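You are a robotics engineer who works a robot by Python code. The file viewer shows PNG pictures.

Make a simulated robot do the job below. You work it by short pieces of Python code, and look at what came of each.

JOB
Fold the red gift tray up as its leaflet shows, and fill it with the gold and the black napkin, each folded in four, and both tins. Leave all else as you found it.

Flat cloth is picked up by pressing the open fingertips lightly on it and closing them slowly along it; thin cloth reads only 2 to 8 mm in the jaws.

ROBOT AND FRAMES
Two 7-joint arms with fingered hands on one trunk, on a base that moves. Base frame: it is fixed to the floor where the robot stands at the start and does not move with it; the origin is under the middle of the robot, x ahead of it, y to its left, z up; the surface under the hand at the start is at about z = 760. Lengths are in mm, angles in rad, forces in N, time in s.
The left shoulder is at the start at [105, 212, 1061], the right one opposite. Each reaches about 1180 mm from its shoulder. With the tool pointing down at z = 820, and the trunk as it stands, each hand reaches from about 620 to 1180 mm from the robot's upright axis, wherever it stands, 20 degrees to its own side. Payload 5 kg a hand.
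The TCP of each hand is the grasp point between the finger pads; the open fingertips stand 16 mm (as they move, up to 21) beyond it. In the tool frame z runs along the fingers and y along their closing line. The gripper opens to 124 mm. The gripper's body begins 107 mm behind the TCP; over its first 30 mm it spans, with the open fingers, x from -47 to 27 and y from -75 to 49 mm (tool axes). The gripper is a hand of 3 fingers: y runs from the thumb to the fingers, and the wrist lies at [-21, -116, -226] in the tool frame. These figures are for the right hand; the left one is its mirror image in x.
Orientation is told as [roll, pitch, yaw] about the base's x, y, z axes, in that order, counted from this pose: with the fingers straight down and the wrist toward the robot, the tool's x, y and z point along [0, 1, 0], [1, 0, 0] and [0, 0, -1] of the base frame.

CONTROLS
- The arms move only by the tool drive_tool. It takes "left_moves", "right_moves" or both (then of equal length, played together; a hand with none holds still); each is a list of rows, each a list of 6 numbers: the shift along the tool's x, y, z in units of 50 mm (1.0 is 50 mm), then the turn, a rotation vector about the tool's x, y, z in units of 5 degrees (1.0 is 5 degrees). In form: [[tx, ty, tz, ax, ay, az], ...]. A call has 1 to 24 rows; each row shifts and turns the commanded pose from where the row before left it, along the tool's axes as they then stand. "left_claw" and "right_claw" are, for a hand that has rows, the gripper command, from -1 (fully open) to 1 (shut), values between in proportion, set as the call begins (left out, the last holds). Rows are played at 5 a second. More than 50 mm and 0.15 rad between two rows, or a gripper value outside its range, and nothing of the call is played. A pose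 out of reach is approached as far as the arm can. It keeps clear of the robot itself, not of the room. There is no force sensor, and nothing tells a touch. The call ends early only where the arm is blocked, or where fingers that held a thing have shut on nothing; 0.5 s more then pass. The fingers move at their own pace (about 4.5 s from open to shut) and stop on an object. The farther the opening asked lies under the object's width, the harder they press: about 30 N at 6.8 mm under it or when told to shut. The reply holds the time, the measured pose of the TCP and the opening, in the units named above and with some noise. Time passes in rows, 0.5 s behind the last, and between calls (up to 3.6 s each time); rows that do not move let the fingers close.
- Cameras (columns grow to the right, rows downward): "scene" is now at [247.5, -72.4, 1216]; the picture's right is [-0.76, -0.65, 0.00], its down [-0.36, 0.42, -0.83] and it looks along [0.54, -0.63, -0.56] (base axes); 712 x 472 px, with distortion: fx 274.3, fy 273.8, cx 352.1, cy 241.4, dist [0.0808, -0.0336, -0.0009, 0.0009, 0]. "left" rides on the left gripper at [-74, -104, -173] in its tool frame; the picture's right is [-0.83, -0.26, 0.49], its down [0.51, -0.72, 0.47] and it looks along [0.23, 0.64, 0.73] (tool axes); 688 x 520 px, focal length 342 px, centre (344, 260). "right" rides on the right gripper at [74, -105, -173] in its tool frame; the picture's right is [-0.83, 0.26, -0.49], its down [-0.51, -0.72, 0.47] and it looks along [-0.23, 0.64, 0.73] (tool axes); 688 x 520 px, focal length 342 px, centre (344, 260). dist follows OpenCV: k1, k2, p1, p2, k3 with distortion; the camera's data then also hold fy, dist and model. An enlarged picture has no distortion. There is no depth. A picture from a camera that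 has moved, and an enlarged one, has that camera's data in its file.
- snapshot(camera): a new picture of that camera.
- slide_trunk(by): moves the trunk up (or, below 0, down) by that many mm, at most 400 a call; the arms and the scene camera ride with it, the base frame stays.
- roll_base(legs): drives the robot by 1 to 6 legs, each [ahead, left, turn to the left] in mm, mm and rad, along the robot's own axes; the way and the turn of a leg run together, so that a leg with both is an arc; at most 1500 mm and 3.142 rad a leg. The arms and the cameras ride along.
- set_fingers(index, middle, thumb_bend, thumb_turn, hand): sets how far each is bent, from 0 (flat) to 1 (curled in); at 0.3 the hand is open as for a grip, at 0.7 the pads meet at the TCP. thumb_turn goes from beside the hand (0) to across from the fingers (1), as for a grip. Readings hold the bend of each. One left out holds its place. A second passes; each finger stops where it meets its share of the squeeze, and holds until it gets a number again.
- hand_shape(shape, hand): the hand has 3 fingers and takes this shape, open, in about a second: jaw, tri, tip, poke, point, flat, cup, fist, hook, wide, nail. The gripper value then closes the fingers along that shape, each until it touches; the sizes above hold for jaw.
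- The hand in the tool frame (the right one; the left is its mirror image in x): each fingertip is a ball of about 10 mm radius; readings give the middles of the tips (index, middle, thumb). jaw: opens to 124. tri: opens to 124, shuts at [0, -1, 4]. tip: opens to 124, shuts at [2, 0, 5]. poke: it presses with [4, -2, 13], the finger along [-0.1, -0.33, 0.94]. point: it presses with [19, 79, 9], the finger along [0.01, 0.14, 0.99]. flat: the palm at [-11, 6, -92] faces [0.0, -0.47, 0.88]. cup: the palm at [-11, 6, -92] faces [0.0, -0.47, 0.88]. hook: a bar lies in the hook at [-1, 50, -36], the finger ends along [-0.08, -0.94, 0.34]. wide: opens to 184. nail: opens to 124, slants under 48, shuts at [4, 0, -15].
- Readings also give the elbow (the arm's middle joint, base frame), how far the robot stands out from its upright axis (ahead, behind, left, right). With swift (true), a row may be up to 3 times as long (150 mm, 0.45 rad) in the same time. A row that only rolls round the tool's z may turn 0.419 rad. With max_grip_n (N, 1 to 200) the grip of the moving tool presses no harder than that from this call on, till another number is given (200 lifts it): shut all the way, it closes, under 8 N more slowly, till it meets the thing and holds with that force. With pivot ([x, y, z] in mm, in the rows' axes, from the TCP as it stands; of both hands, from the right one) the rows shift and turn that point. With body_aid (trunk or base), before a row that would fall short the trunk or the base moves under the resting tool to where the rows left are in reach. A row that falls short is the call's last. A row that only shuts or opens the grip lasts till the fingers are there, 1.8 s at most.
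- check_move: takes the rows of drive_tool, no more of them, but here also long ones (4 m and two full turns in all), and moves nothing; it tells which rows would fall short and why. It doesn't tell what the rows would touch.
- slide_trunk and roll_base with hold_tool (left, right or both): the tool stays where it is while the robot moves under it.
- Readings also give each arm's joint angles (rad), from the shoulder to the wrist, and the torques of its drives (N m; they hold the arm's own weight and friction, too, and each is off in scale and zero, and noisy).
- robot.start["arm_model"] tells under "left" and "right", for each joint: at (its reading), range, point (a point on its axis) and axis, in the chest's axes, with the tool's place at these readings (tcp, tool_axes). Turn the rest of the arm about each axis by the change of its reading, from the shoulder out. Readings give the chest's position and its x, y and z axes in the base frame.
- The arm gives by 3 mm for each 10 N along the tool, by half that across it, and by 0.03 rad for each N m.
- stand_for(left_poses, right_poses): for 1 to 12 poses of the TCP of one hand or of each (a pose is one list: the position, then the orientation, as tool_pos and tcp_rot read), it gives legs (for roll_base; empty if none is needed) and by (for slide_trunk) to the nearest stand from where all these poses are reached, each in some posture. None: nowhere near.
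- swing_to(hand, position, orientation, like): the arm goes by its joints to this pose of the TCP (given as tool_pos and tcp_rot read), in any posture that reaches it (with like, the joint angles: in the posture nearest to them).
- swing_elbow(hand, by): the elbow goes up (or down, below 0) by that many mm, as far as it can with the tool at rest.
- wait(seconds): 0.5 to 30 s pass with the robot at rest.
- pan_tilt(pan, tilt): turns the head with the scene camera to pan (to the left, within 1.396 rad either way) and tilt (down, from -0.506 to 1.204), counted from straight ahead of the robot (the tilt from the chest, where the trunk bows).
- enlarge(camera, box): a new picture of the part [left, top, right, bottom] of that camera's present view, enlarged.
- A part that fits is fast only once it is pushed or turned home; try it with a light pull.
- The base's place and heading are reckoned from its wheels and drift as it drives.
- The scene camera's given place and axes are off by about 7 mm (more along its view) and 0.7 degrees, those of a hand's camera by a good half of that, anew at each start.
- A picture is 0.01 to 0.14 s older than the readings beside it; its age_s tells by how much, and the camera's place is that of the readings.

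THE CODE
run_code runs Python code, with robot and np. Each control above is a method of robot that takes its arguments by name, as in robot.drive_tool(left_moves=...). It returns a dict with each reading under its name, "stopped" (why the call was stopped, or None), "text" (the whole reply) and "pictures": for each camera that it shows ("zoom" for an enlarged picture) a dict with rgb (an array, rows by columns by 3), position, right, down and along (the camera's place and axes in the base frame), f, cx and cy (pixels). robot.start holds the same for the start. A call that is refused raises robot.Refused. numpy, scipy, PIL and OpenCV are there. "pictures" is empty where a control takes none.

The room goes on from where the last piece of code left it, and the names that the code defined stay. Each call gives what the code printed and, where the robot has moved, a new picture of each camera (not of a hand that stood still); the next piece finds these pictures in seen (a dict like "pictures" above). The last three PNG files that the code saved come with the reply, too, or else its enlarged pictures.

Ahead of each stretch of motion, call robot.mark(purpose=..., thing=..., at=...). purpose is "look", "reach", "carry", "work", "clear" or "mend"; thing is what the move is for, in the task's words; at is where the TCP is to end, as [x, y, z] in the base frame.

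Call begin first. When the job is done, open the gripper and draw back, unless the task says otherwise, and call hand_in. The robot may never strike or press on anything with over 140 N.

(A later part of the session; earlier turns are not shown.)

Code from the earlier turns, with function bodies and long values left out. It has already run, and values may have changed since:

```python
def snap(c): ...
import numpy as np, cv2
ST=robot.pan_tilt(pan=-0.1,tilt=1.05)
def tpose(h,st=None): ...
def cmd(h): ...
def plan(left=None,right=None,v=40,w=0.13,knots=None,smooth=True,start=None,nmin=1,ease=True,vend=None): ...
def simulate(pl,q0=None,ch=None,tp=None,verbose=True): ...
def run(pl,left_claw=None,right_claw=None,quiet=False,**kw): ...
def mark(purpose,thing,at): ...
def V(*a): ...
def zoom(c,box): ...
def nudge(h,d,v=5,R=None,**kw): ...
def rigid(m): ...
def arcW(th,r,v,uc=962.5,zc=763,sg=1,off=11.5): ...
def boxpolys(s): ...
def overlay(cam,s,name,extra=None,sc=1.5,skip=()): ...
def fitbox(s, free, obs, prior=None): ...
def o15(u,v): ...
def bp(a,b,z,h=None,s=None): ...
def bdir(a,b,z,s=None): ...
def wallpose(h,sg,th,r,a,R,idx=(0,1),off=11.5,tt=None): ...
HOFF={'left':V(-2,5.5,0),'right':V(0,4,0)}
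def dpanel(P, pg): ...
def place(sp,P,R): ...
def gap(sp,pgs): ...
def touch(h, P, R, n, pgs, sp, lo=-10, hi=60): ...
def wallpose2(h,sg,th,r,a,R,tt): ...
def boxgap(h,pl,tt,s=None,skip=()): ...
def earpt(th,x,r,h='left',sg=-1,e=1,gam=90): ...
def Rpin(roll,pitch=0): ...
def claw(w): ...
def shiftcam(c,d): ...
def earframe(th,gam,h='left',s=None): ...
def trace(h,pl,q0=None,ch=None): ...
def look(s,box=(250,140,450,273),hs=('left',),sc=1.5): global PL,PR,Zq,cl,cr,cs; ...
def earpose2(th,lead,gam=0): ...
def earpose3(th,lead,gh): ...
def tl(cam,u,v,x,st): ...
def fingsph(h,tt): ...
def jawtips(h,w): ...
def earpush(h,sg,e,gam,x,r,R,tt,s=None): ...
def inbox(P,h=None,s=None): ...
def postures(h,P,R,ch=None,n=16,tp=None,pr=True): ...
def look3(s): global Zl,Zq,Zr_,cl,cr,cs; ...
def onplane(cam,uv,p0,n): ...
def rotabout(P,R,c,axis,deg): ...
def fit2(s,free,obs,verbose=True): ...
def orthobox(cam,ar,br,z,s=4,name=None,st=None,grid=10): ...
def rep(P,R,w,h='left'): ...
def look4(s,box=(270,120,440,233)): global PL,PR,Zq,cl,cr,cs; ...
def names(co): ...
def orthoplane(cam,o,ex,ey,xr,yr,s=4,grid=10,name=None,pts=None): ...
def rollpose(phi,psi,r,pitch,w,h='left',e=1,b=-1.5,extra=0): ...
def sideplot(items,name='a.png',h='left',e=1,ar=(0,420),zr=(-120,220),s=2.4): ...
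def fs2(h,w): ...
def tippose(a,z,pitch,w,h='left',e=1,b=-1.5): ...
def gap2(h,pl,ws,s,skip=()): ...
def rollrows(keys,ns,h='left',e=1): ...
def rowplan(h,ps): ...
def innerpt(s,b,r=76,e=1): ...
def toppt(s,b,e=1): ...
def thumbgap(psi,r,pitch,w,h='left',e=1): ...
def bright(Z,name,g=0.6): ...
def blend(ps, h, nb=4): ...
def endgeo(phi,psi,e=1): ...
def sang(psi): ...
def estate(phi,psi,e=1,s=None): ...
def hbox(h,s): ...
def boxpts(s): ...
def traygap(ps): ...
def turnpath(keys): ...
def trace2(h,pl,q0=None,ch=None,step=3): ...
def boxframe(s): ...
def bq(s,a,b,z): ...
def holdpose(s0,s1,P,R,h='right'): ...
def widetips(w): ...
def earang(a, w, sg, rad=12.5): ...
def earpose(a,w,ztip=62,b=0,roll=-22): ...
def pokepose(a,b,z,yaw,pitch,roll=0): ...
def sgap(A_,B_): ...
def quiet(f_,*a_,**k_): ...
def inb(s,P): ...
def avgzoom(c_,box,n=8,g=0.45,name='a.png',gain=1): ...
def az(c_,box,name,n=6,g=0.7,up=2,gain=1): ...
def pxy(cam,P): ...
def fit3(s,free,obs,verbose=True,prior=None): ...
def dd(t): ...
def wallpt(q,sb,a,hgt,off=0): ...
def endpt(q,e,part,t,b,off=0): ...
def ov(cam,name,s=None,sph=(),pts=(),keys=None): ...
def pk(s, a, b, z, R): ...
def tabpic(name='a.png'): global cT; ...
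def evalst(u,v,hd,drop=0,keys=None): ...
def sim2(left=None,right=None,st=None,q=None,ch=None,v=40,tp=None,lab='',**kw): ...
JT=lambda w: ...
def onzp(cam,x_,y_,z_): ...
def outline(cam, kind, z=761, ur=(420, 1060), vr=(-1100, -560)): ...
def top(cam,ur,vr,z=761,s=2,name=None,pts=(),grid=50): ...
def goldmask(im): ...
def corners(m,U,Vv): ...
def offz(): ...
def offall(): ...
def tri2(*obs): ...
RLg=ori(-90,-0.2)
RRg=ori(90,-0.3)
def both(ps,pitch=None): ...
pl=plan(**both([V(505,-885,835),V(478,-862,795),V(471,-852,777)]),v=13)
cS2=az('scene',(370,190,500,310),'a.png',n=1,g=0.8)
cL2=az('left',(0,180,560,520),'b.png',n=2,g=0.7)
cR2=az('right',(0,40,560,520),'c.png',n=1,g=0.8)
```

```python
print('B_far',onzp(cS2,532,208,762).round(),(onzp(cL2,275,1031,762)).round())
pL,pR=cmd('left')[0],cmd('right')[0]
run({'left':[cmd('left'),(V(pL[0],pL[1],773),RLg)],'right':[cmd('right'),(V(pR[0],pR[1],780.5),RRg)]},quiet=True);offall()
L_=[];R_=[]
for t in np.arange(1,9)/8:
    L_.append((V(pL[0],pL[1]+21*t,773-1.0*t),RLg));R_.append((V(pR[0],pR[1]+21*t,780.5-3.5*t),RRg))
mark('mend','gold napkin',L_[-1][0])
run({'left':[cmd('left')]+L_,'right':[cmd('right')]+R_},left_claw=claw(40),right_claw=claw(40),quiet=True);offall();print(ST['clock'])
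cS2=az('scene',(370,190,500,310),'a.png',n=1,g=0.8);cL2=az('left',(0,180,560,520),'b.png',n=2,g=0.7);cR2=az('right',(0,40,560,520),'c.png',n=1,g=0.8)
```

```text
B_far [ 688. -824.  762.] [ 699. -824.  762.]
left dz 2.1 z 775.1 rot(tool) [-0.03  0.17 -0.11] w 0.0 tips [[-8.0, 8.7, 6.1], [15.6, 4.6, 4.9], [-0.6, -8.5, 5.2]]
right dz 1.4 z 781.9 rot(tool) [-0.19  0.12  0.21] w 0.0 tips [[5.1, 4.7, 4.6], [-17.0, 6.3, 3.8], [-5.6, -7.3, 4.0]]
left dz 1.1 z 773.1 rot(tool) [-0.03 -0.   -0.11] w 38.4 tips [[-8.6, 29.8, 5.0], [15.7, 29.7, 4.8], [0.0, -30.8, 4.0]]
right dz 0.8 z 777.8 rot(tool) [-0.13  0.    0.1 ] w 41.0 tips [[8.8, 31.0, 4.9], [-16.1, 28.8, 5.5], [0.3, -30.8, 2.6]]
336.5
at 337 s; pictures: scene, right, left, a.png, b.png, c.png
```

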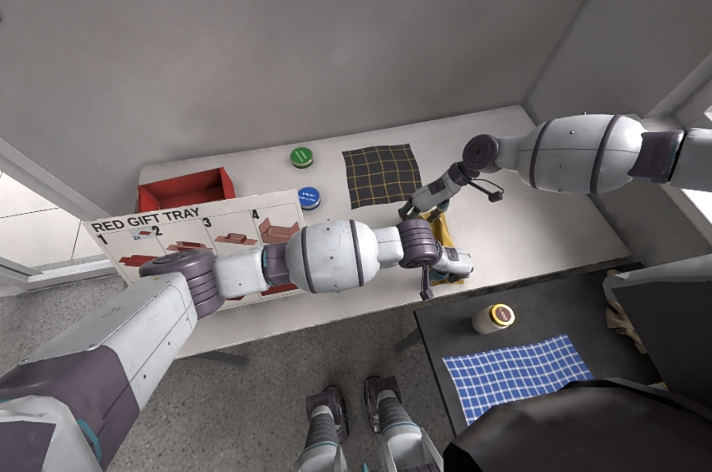

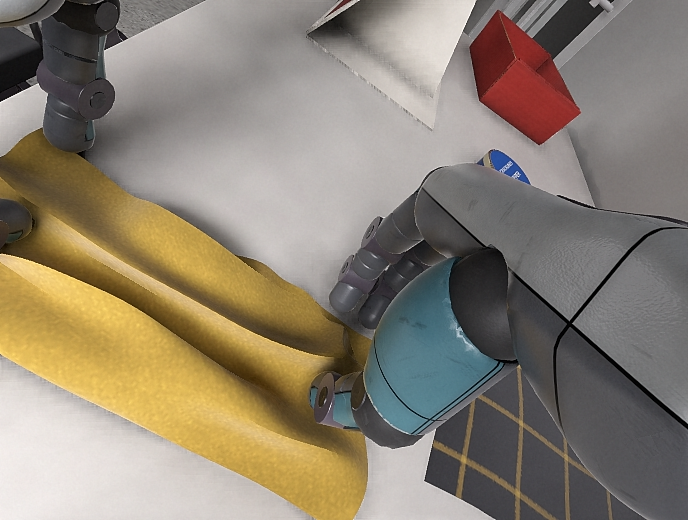

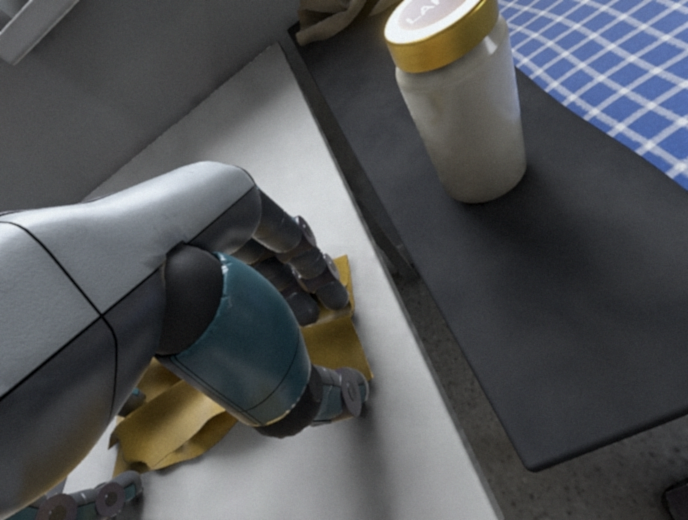

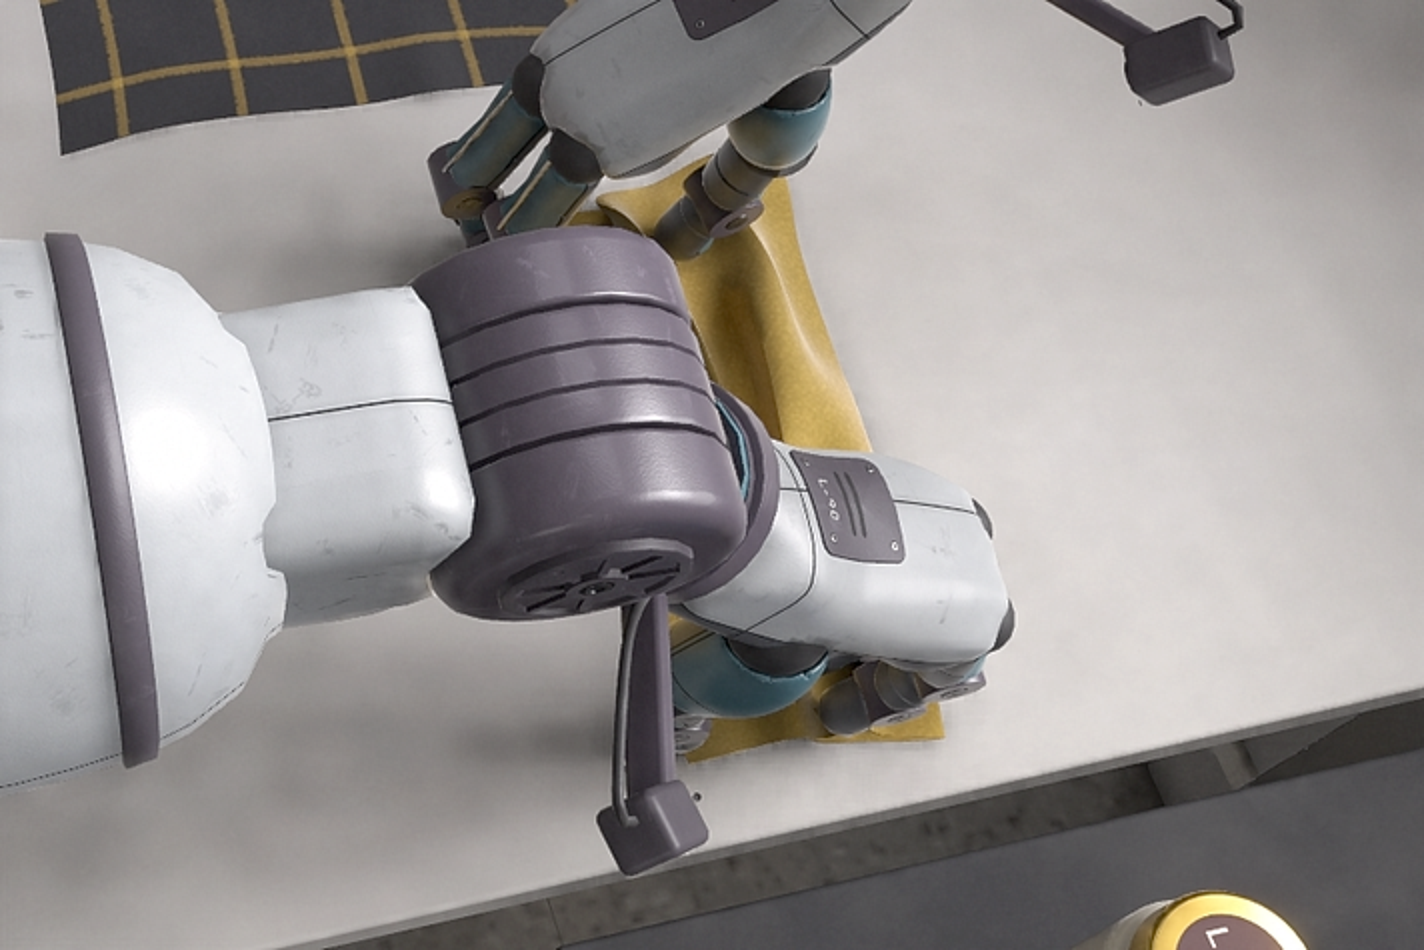

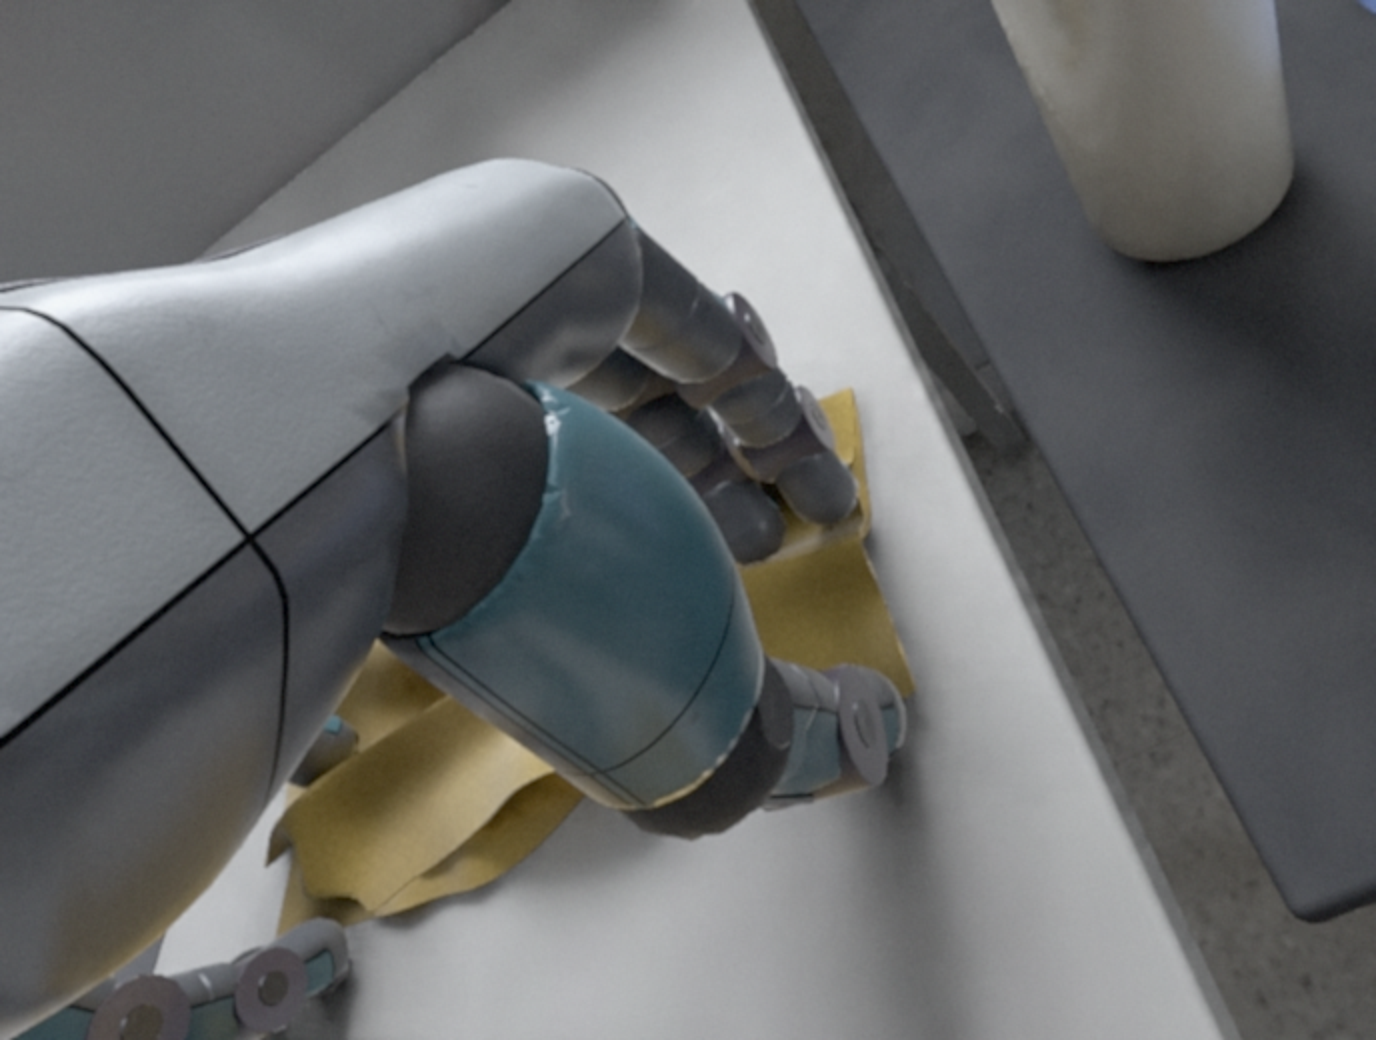

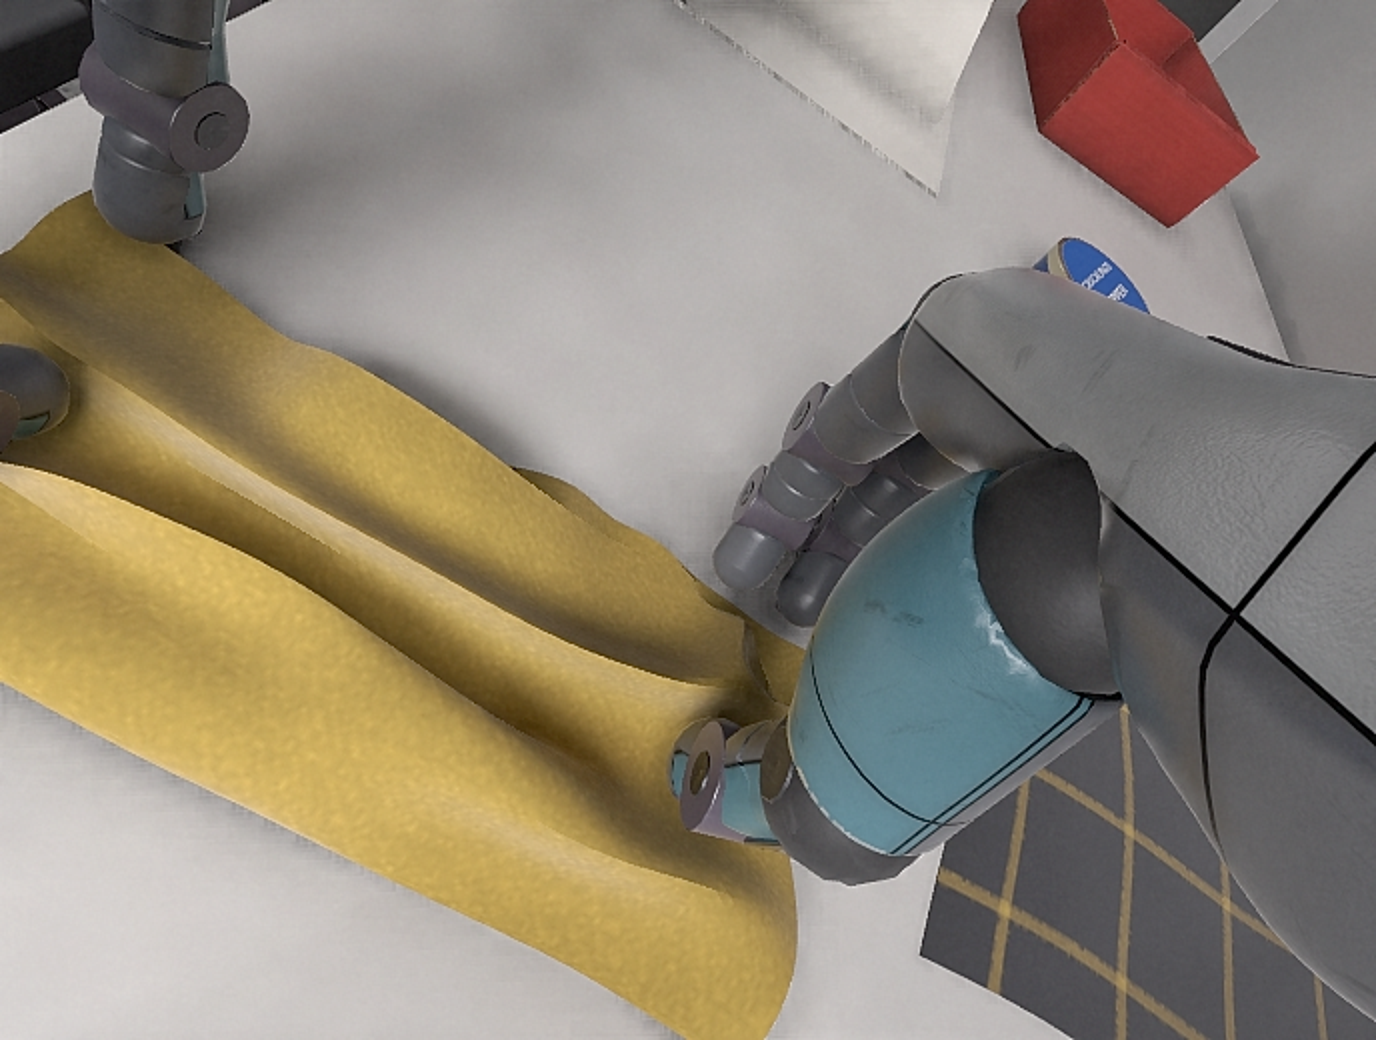

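```python
print(tpose('left')); print(tpose('right'))
offall()
r1=robot.snapshot(camera='scene')
from PIL import Image
Image.fromarray(r1['pictures']['scene']['rgb']).resize((1424,944),Image.LANCZOS).save('s.png')
r2=robot.snapshot(camera='left'); Image.fromarray(r2['pictures']['left']['rgb']).resize((1376,1040),Image.LANCZOS).save('l.png')
r3=robot.snapshot(camera='right'); Image.fromarray(r3['pictures']['right']['rgb']).resize((1376,1040),Image.LANCZOS).save('r.png')
```

```text
(array([ 471.0075104 , -831.27877737,  773.1       ]), array([[ 9.99998231e-01,  1.88085061e-03, -5.64256877e-06],
       [ 1.88085908e-03, -9.99993731e-01,  2.99999019e-03],
       [ 0.00000000e+00, -2.99999550e-03, -9.99995500e-01]]))
(array([ 664.05163553, -838.01196034,  777.8       ]), array([[-9.99998535e-01,  1.71178486e-03, -5.13537000e-06],
       [ 1.71179257e-03,  9.99994035e-01, -2.99999110e-03],
       [ 0.00000000e+00, -2.99999550e-03, -9.99995500e-01]]))
left dz 1.1 z 773.1 rot(tool) [-0.03 -0.   -0.11] w 38.4 tips [[-8.6, 29.8, 5.0], [15.7, 29.7, 4.8], [0.0, -30.8, 4.0]]
right dz 0.8 z 777.8 rot(tool) [-0.13  0.    0.1 ] w 41.0 tips [[8.8, 31.0, 4.9], [-16.1, 28.8, 5.5], [0.3, -30.8, 2.6]]
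at 337 s; pictures: s.png, l.png, r.png
```

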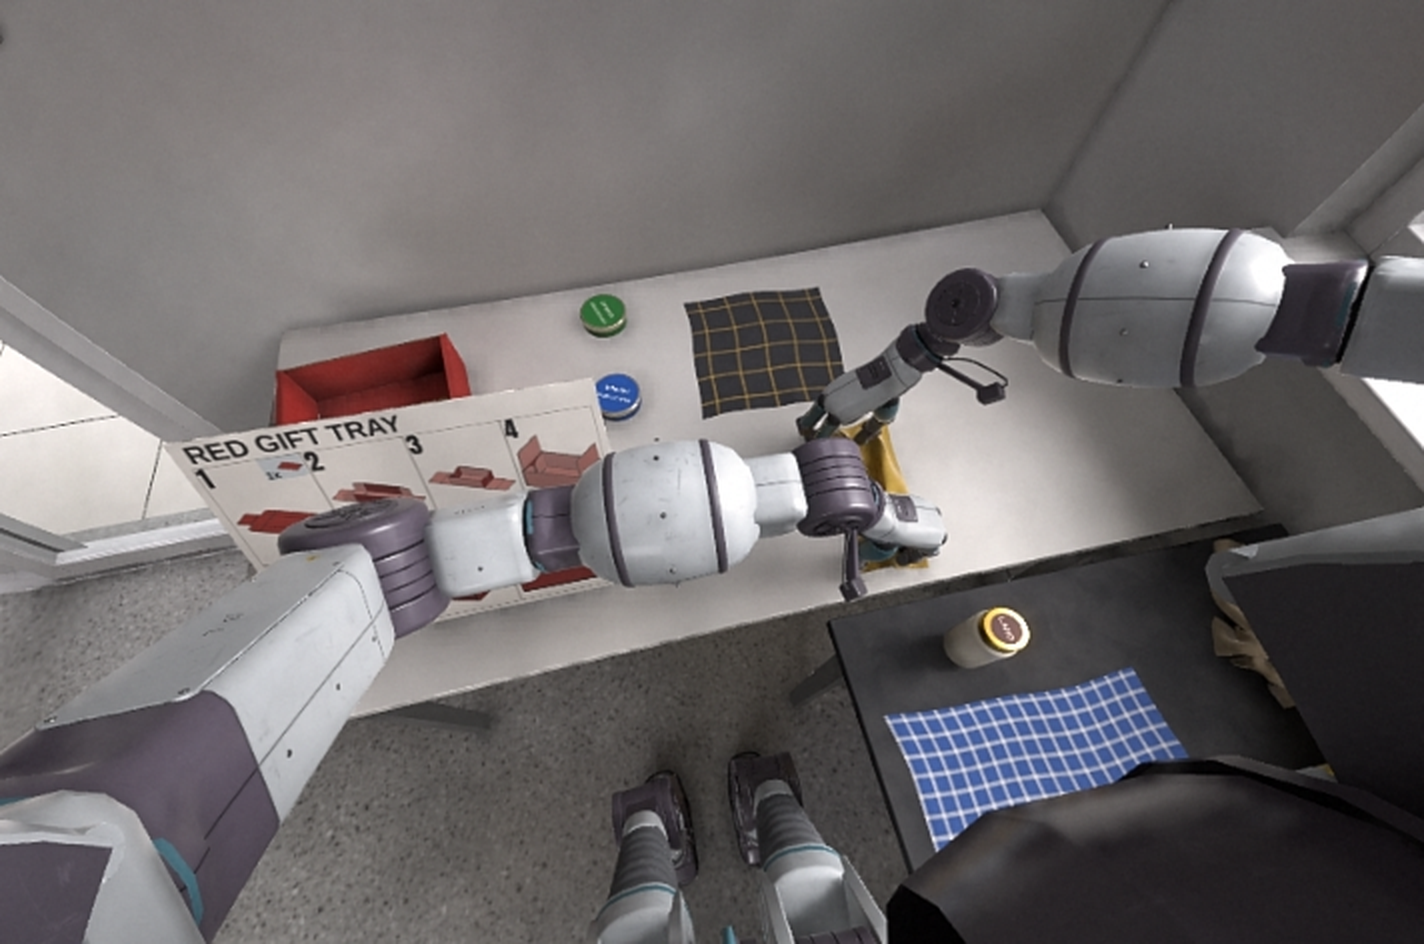

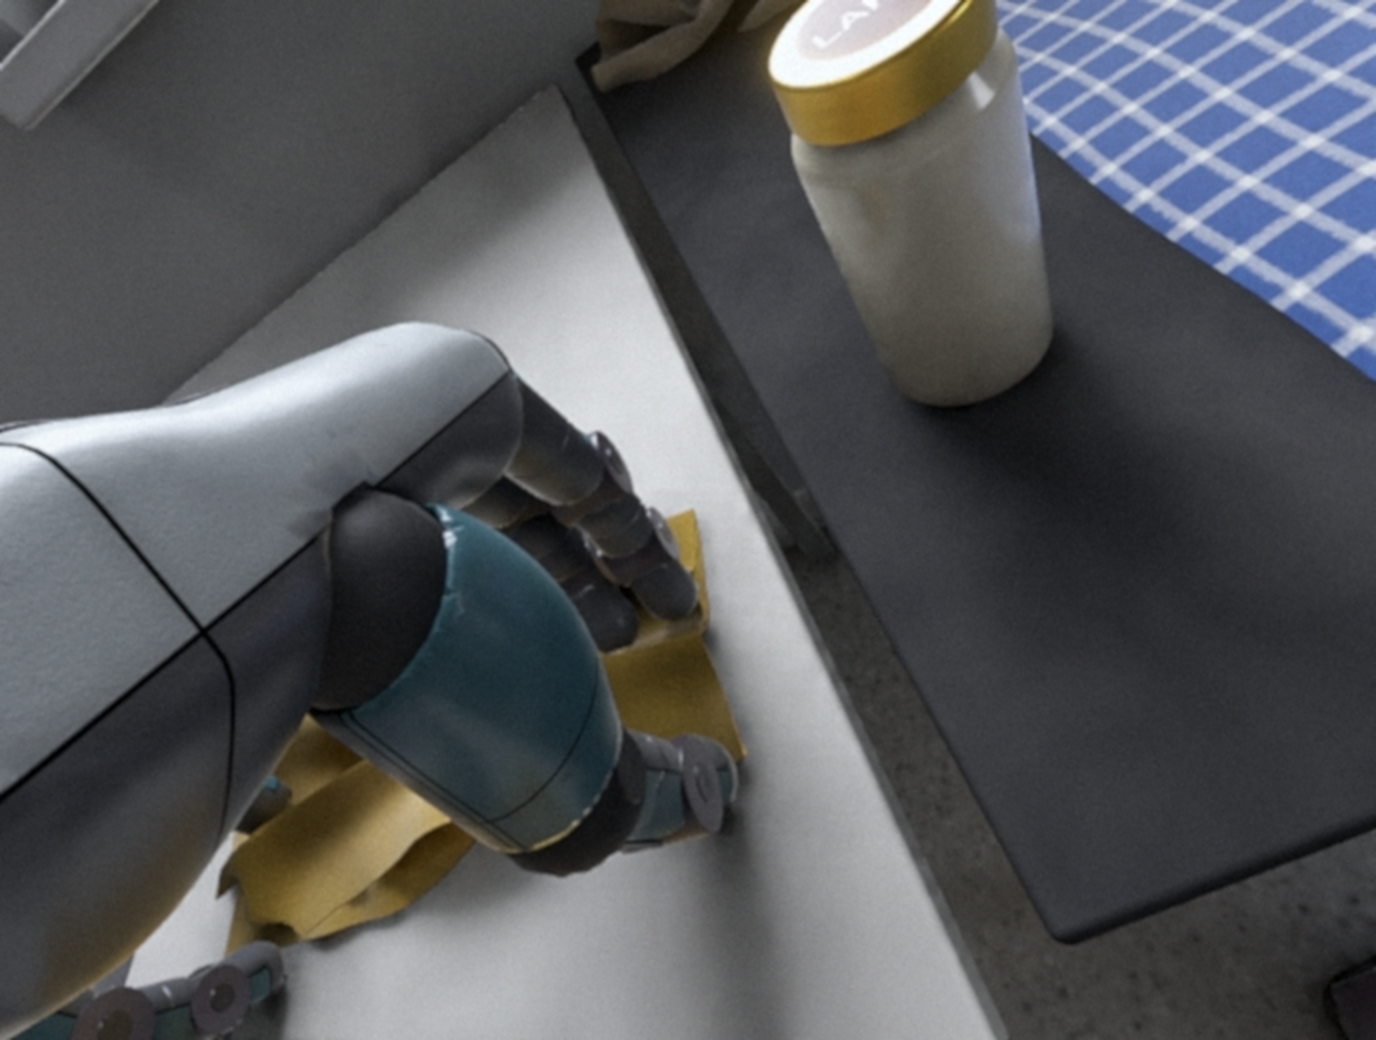

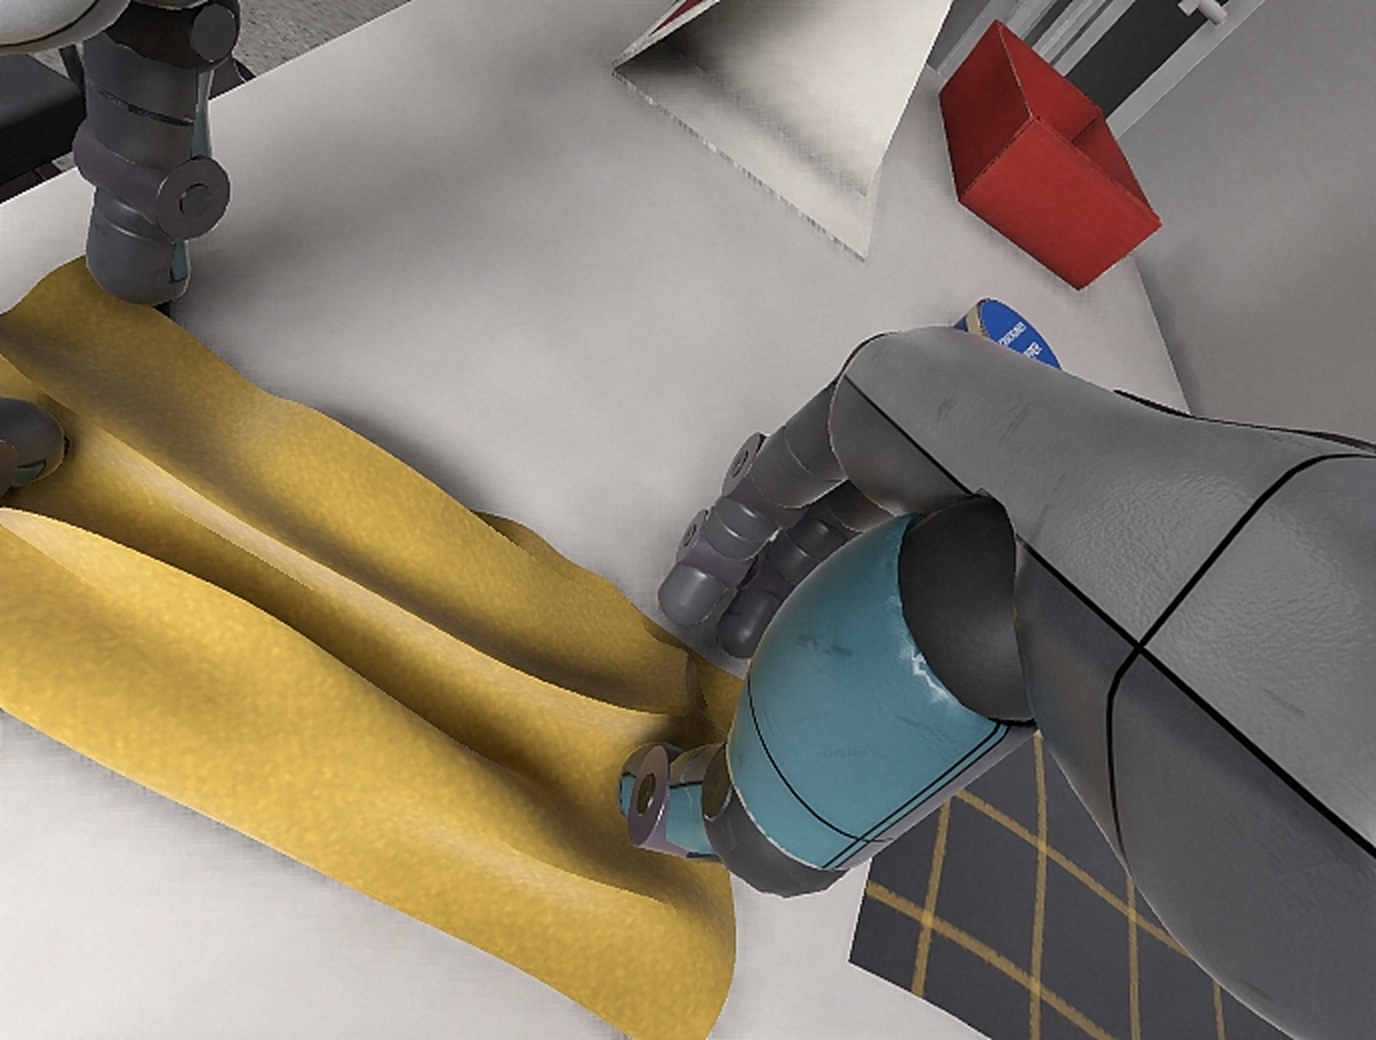

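```python
PL,RL=cmd('left'); PR,RR=cmd('right')
print(PL,PR)
mark('mend','gold napkin',V(474,-858,830))
pl=plan(left=[(PL+V(0,0,20),RL),(V(474,-858,830),RL)],right=[(PR+V(0,0,20),RR),(V(668,-862,836),RR)],v=25)
simulate(pl,tp=JT(60))
```

```text
[ 471. -831.  772.] [ 664. -838.  777.]
sim left 5 rows {'leaf': 56, 'table': -3, 'wall': 509, 'err': 0, 'dq': 0} q [ 0.96  0.12 -1.56  1.85  0.71 -1.06  0.13] elbow [ 521. -302. 1027.]
sim right 5 rows {'leaf': 284, 'table': 1, 'wall': 349, 'err': 0, 'dq': 0} q [ 1.27  1.2  -1.64  1.77  1.99 -0.83 -1.36] elbow [  354. -1178.  1269.]
between arms 110
at 337 s; pictures: none, as the robot has not moved
```

```python
run(pl,quiet=True)
cl=snap('left'); cr=snap('right')
Image.fromarray(cl['rgb']).resize((1376,1040),Image.LANCZOS).save('l.png')
Image.fromarray(cr['rgb']).resize((1376,1040),Image.LANCZOS).save('r.png')
top(cr,(420,740),(-960,-780),z=764,s=4,name='t.png')
```

```text
Traceback (most recent call last):
  File "code222", line 5, in <module>
    top(cr,(420,740),(-960,-780),z=764,s=4,name='t.png')
    ~~~^^^^^^^^^^^^^^^^^^^^^^^^^^^^^^^^^^^^^^^^^^^^^^^^^
  File "code197", line 12, in top
    pr=pxy(cam,P).astype(np.float32).reshape(*U.shape,2)
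       ~~~^^^^^^^
  File "code167", line 11, in pxy
    pr=np.array(proj(cam,np.atleast_2d(P))).reshape(-1,2);return (pr+.5)*cam['up']-.5
                                                                         ~~~^^^^^^
KeyError: 'up'
at 338 s; pictures: scene, right, left, l.png, r.png
```

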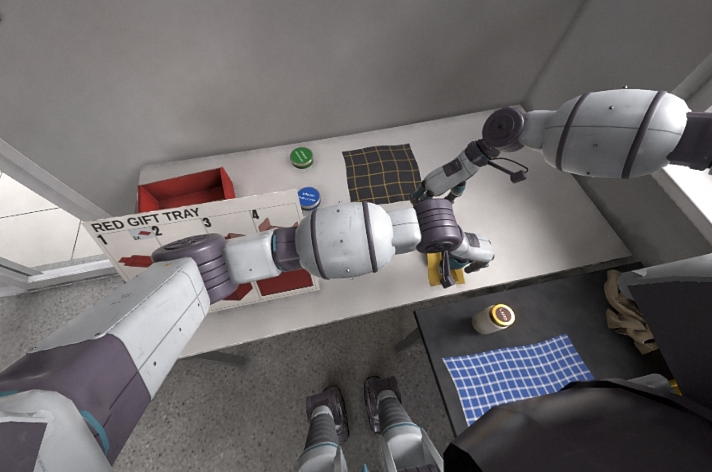

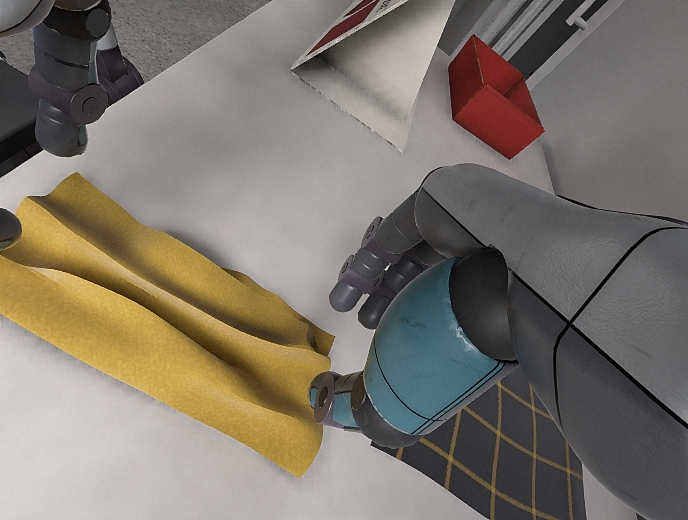

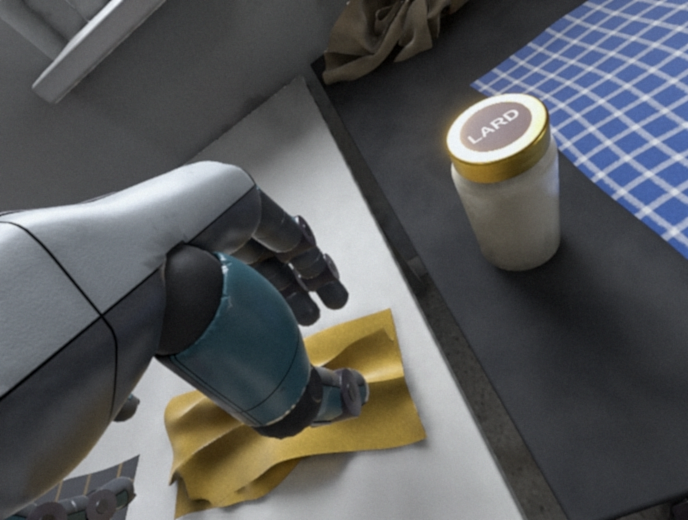

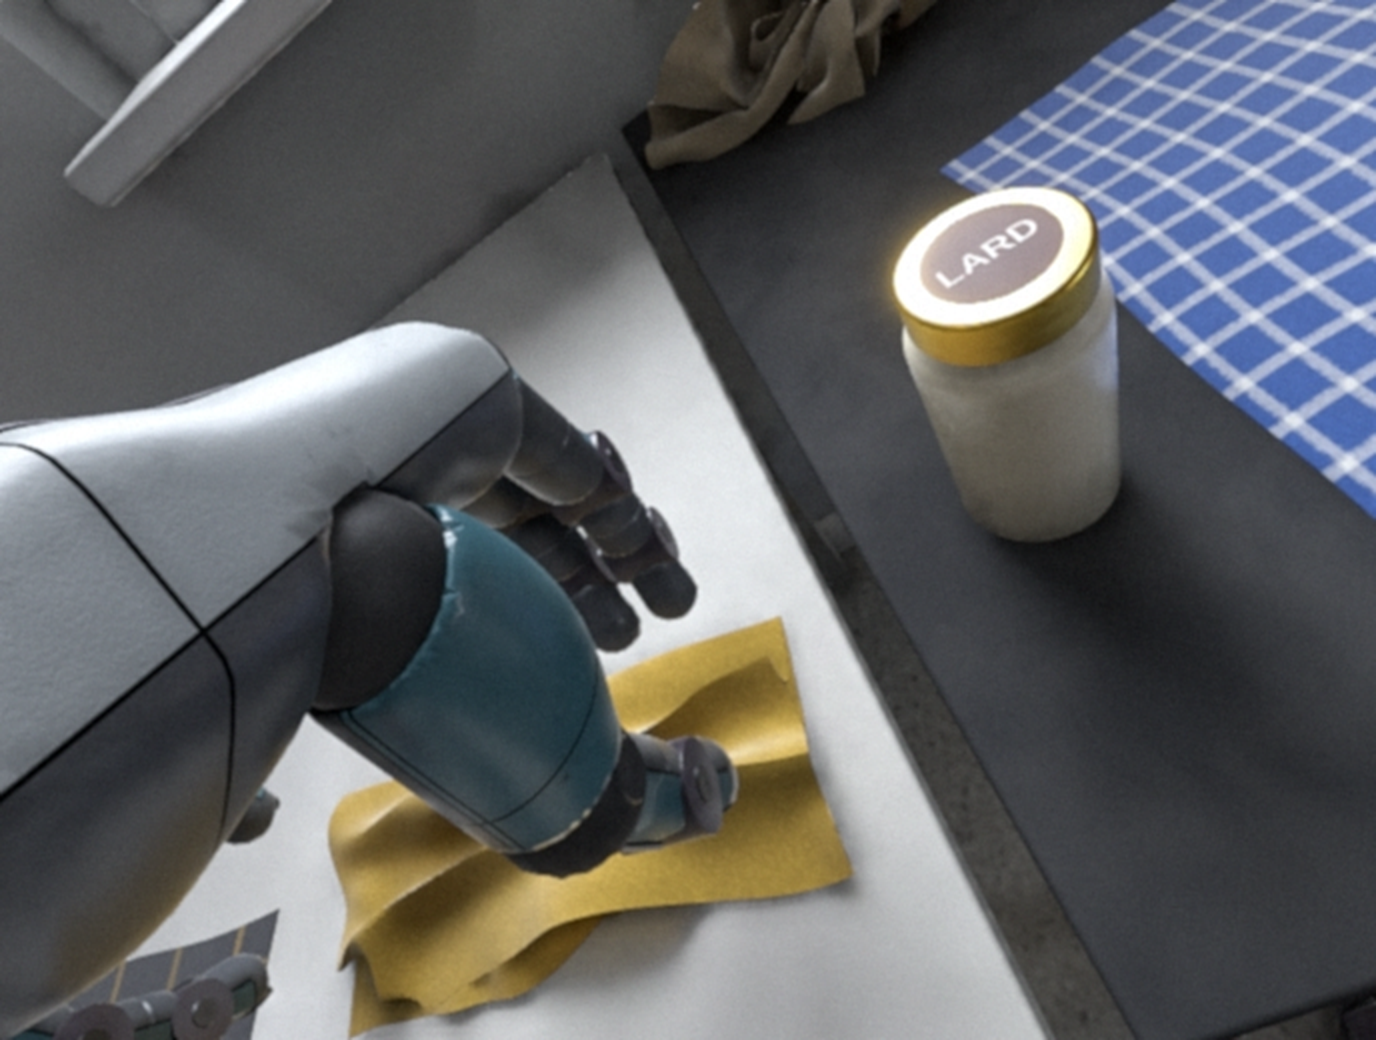

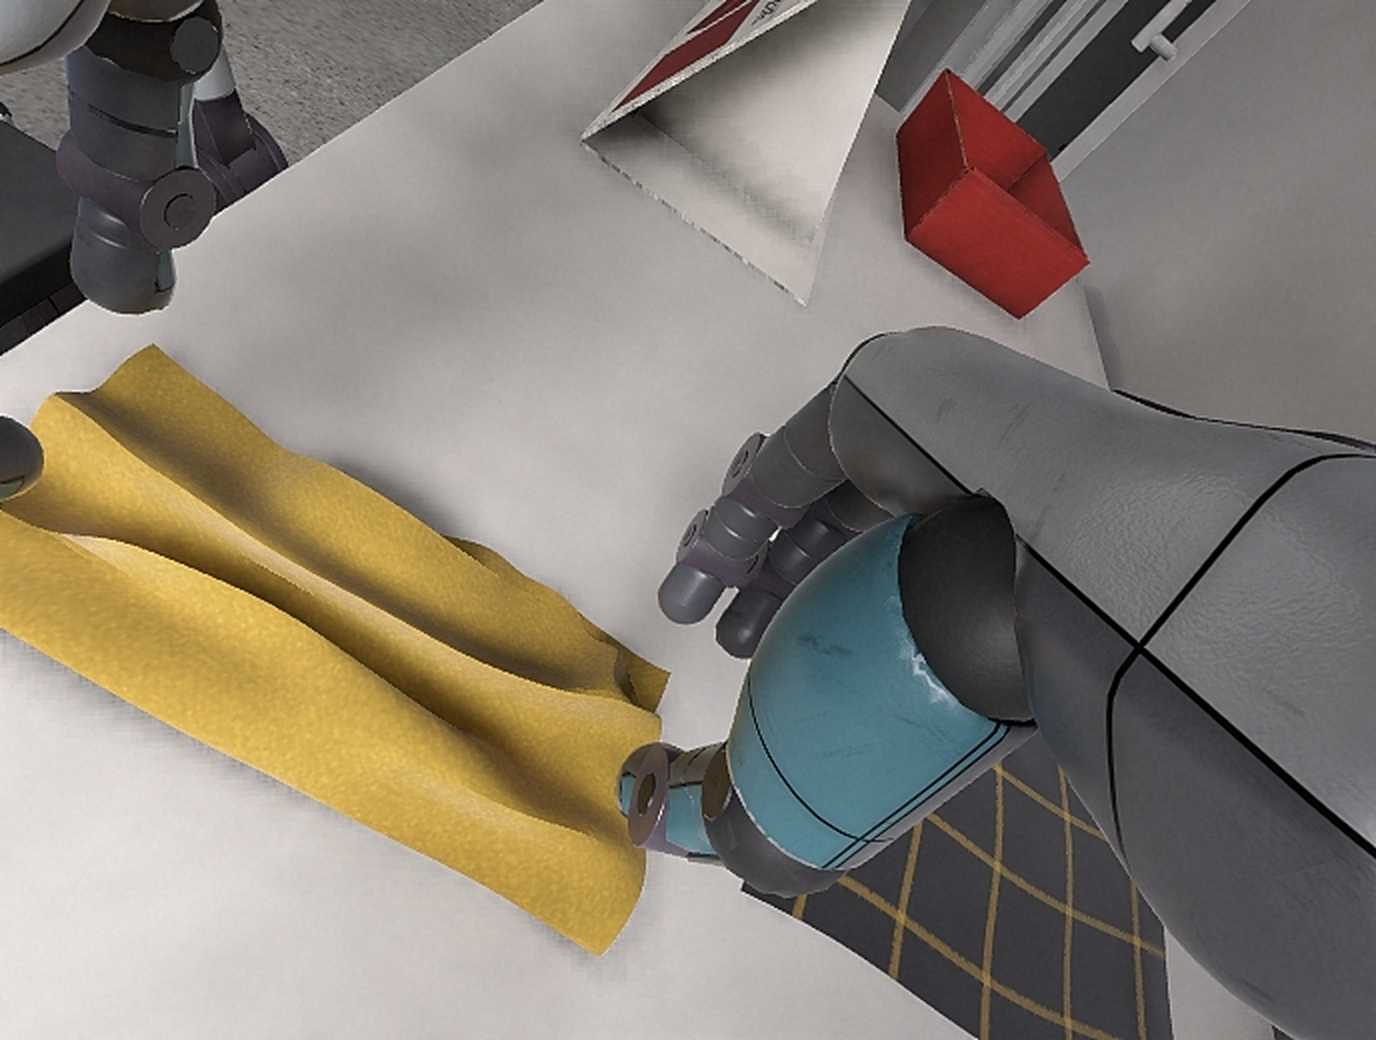

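```python
cr2=az('right',[0,150,360,490],'a.png',g=1)
cl2=az('left',[150,280,450,520],'b.png',g=1)
top(cr2,(420,740),(-960,-780),z=763,s=4,name='t1.png',grid=20)
top(cl2,(420,740),(-960,-780),z=763,s=4,name='t2.png',grid=20)
a=Image.open('t1.png');b=Image.open('t2.png');print(a.size)
im=Image.new('RGB',(a.size[0]*2,a.size[1]));im.paste(a,(0,0));im.paste(b,(a.size[0],0))
Image.open('a.png').save('a.png');Image.open('b.png').save('b.png');im.save('t.png')
```

```text
(720, 1280)
at 338 s; pictures: a.png, b.png, t.png
```

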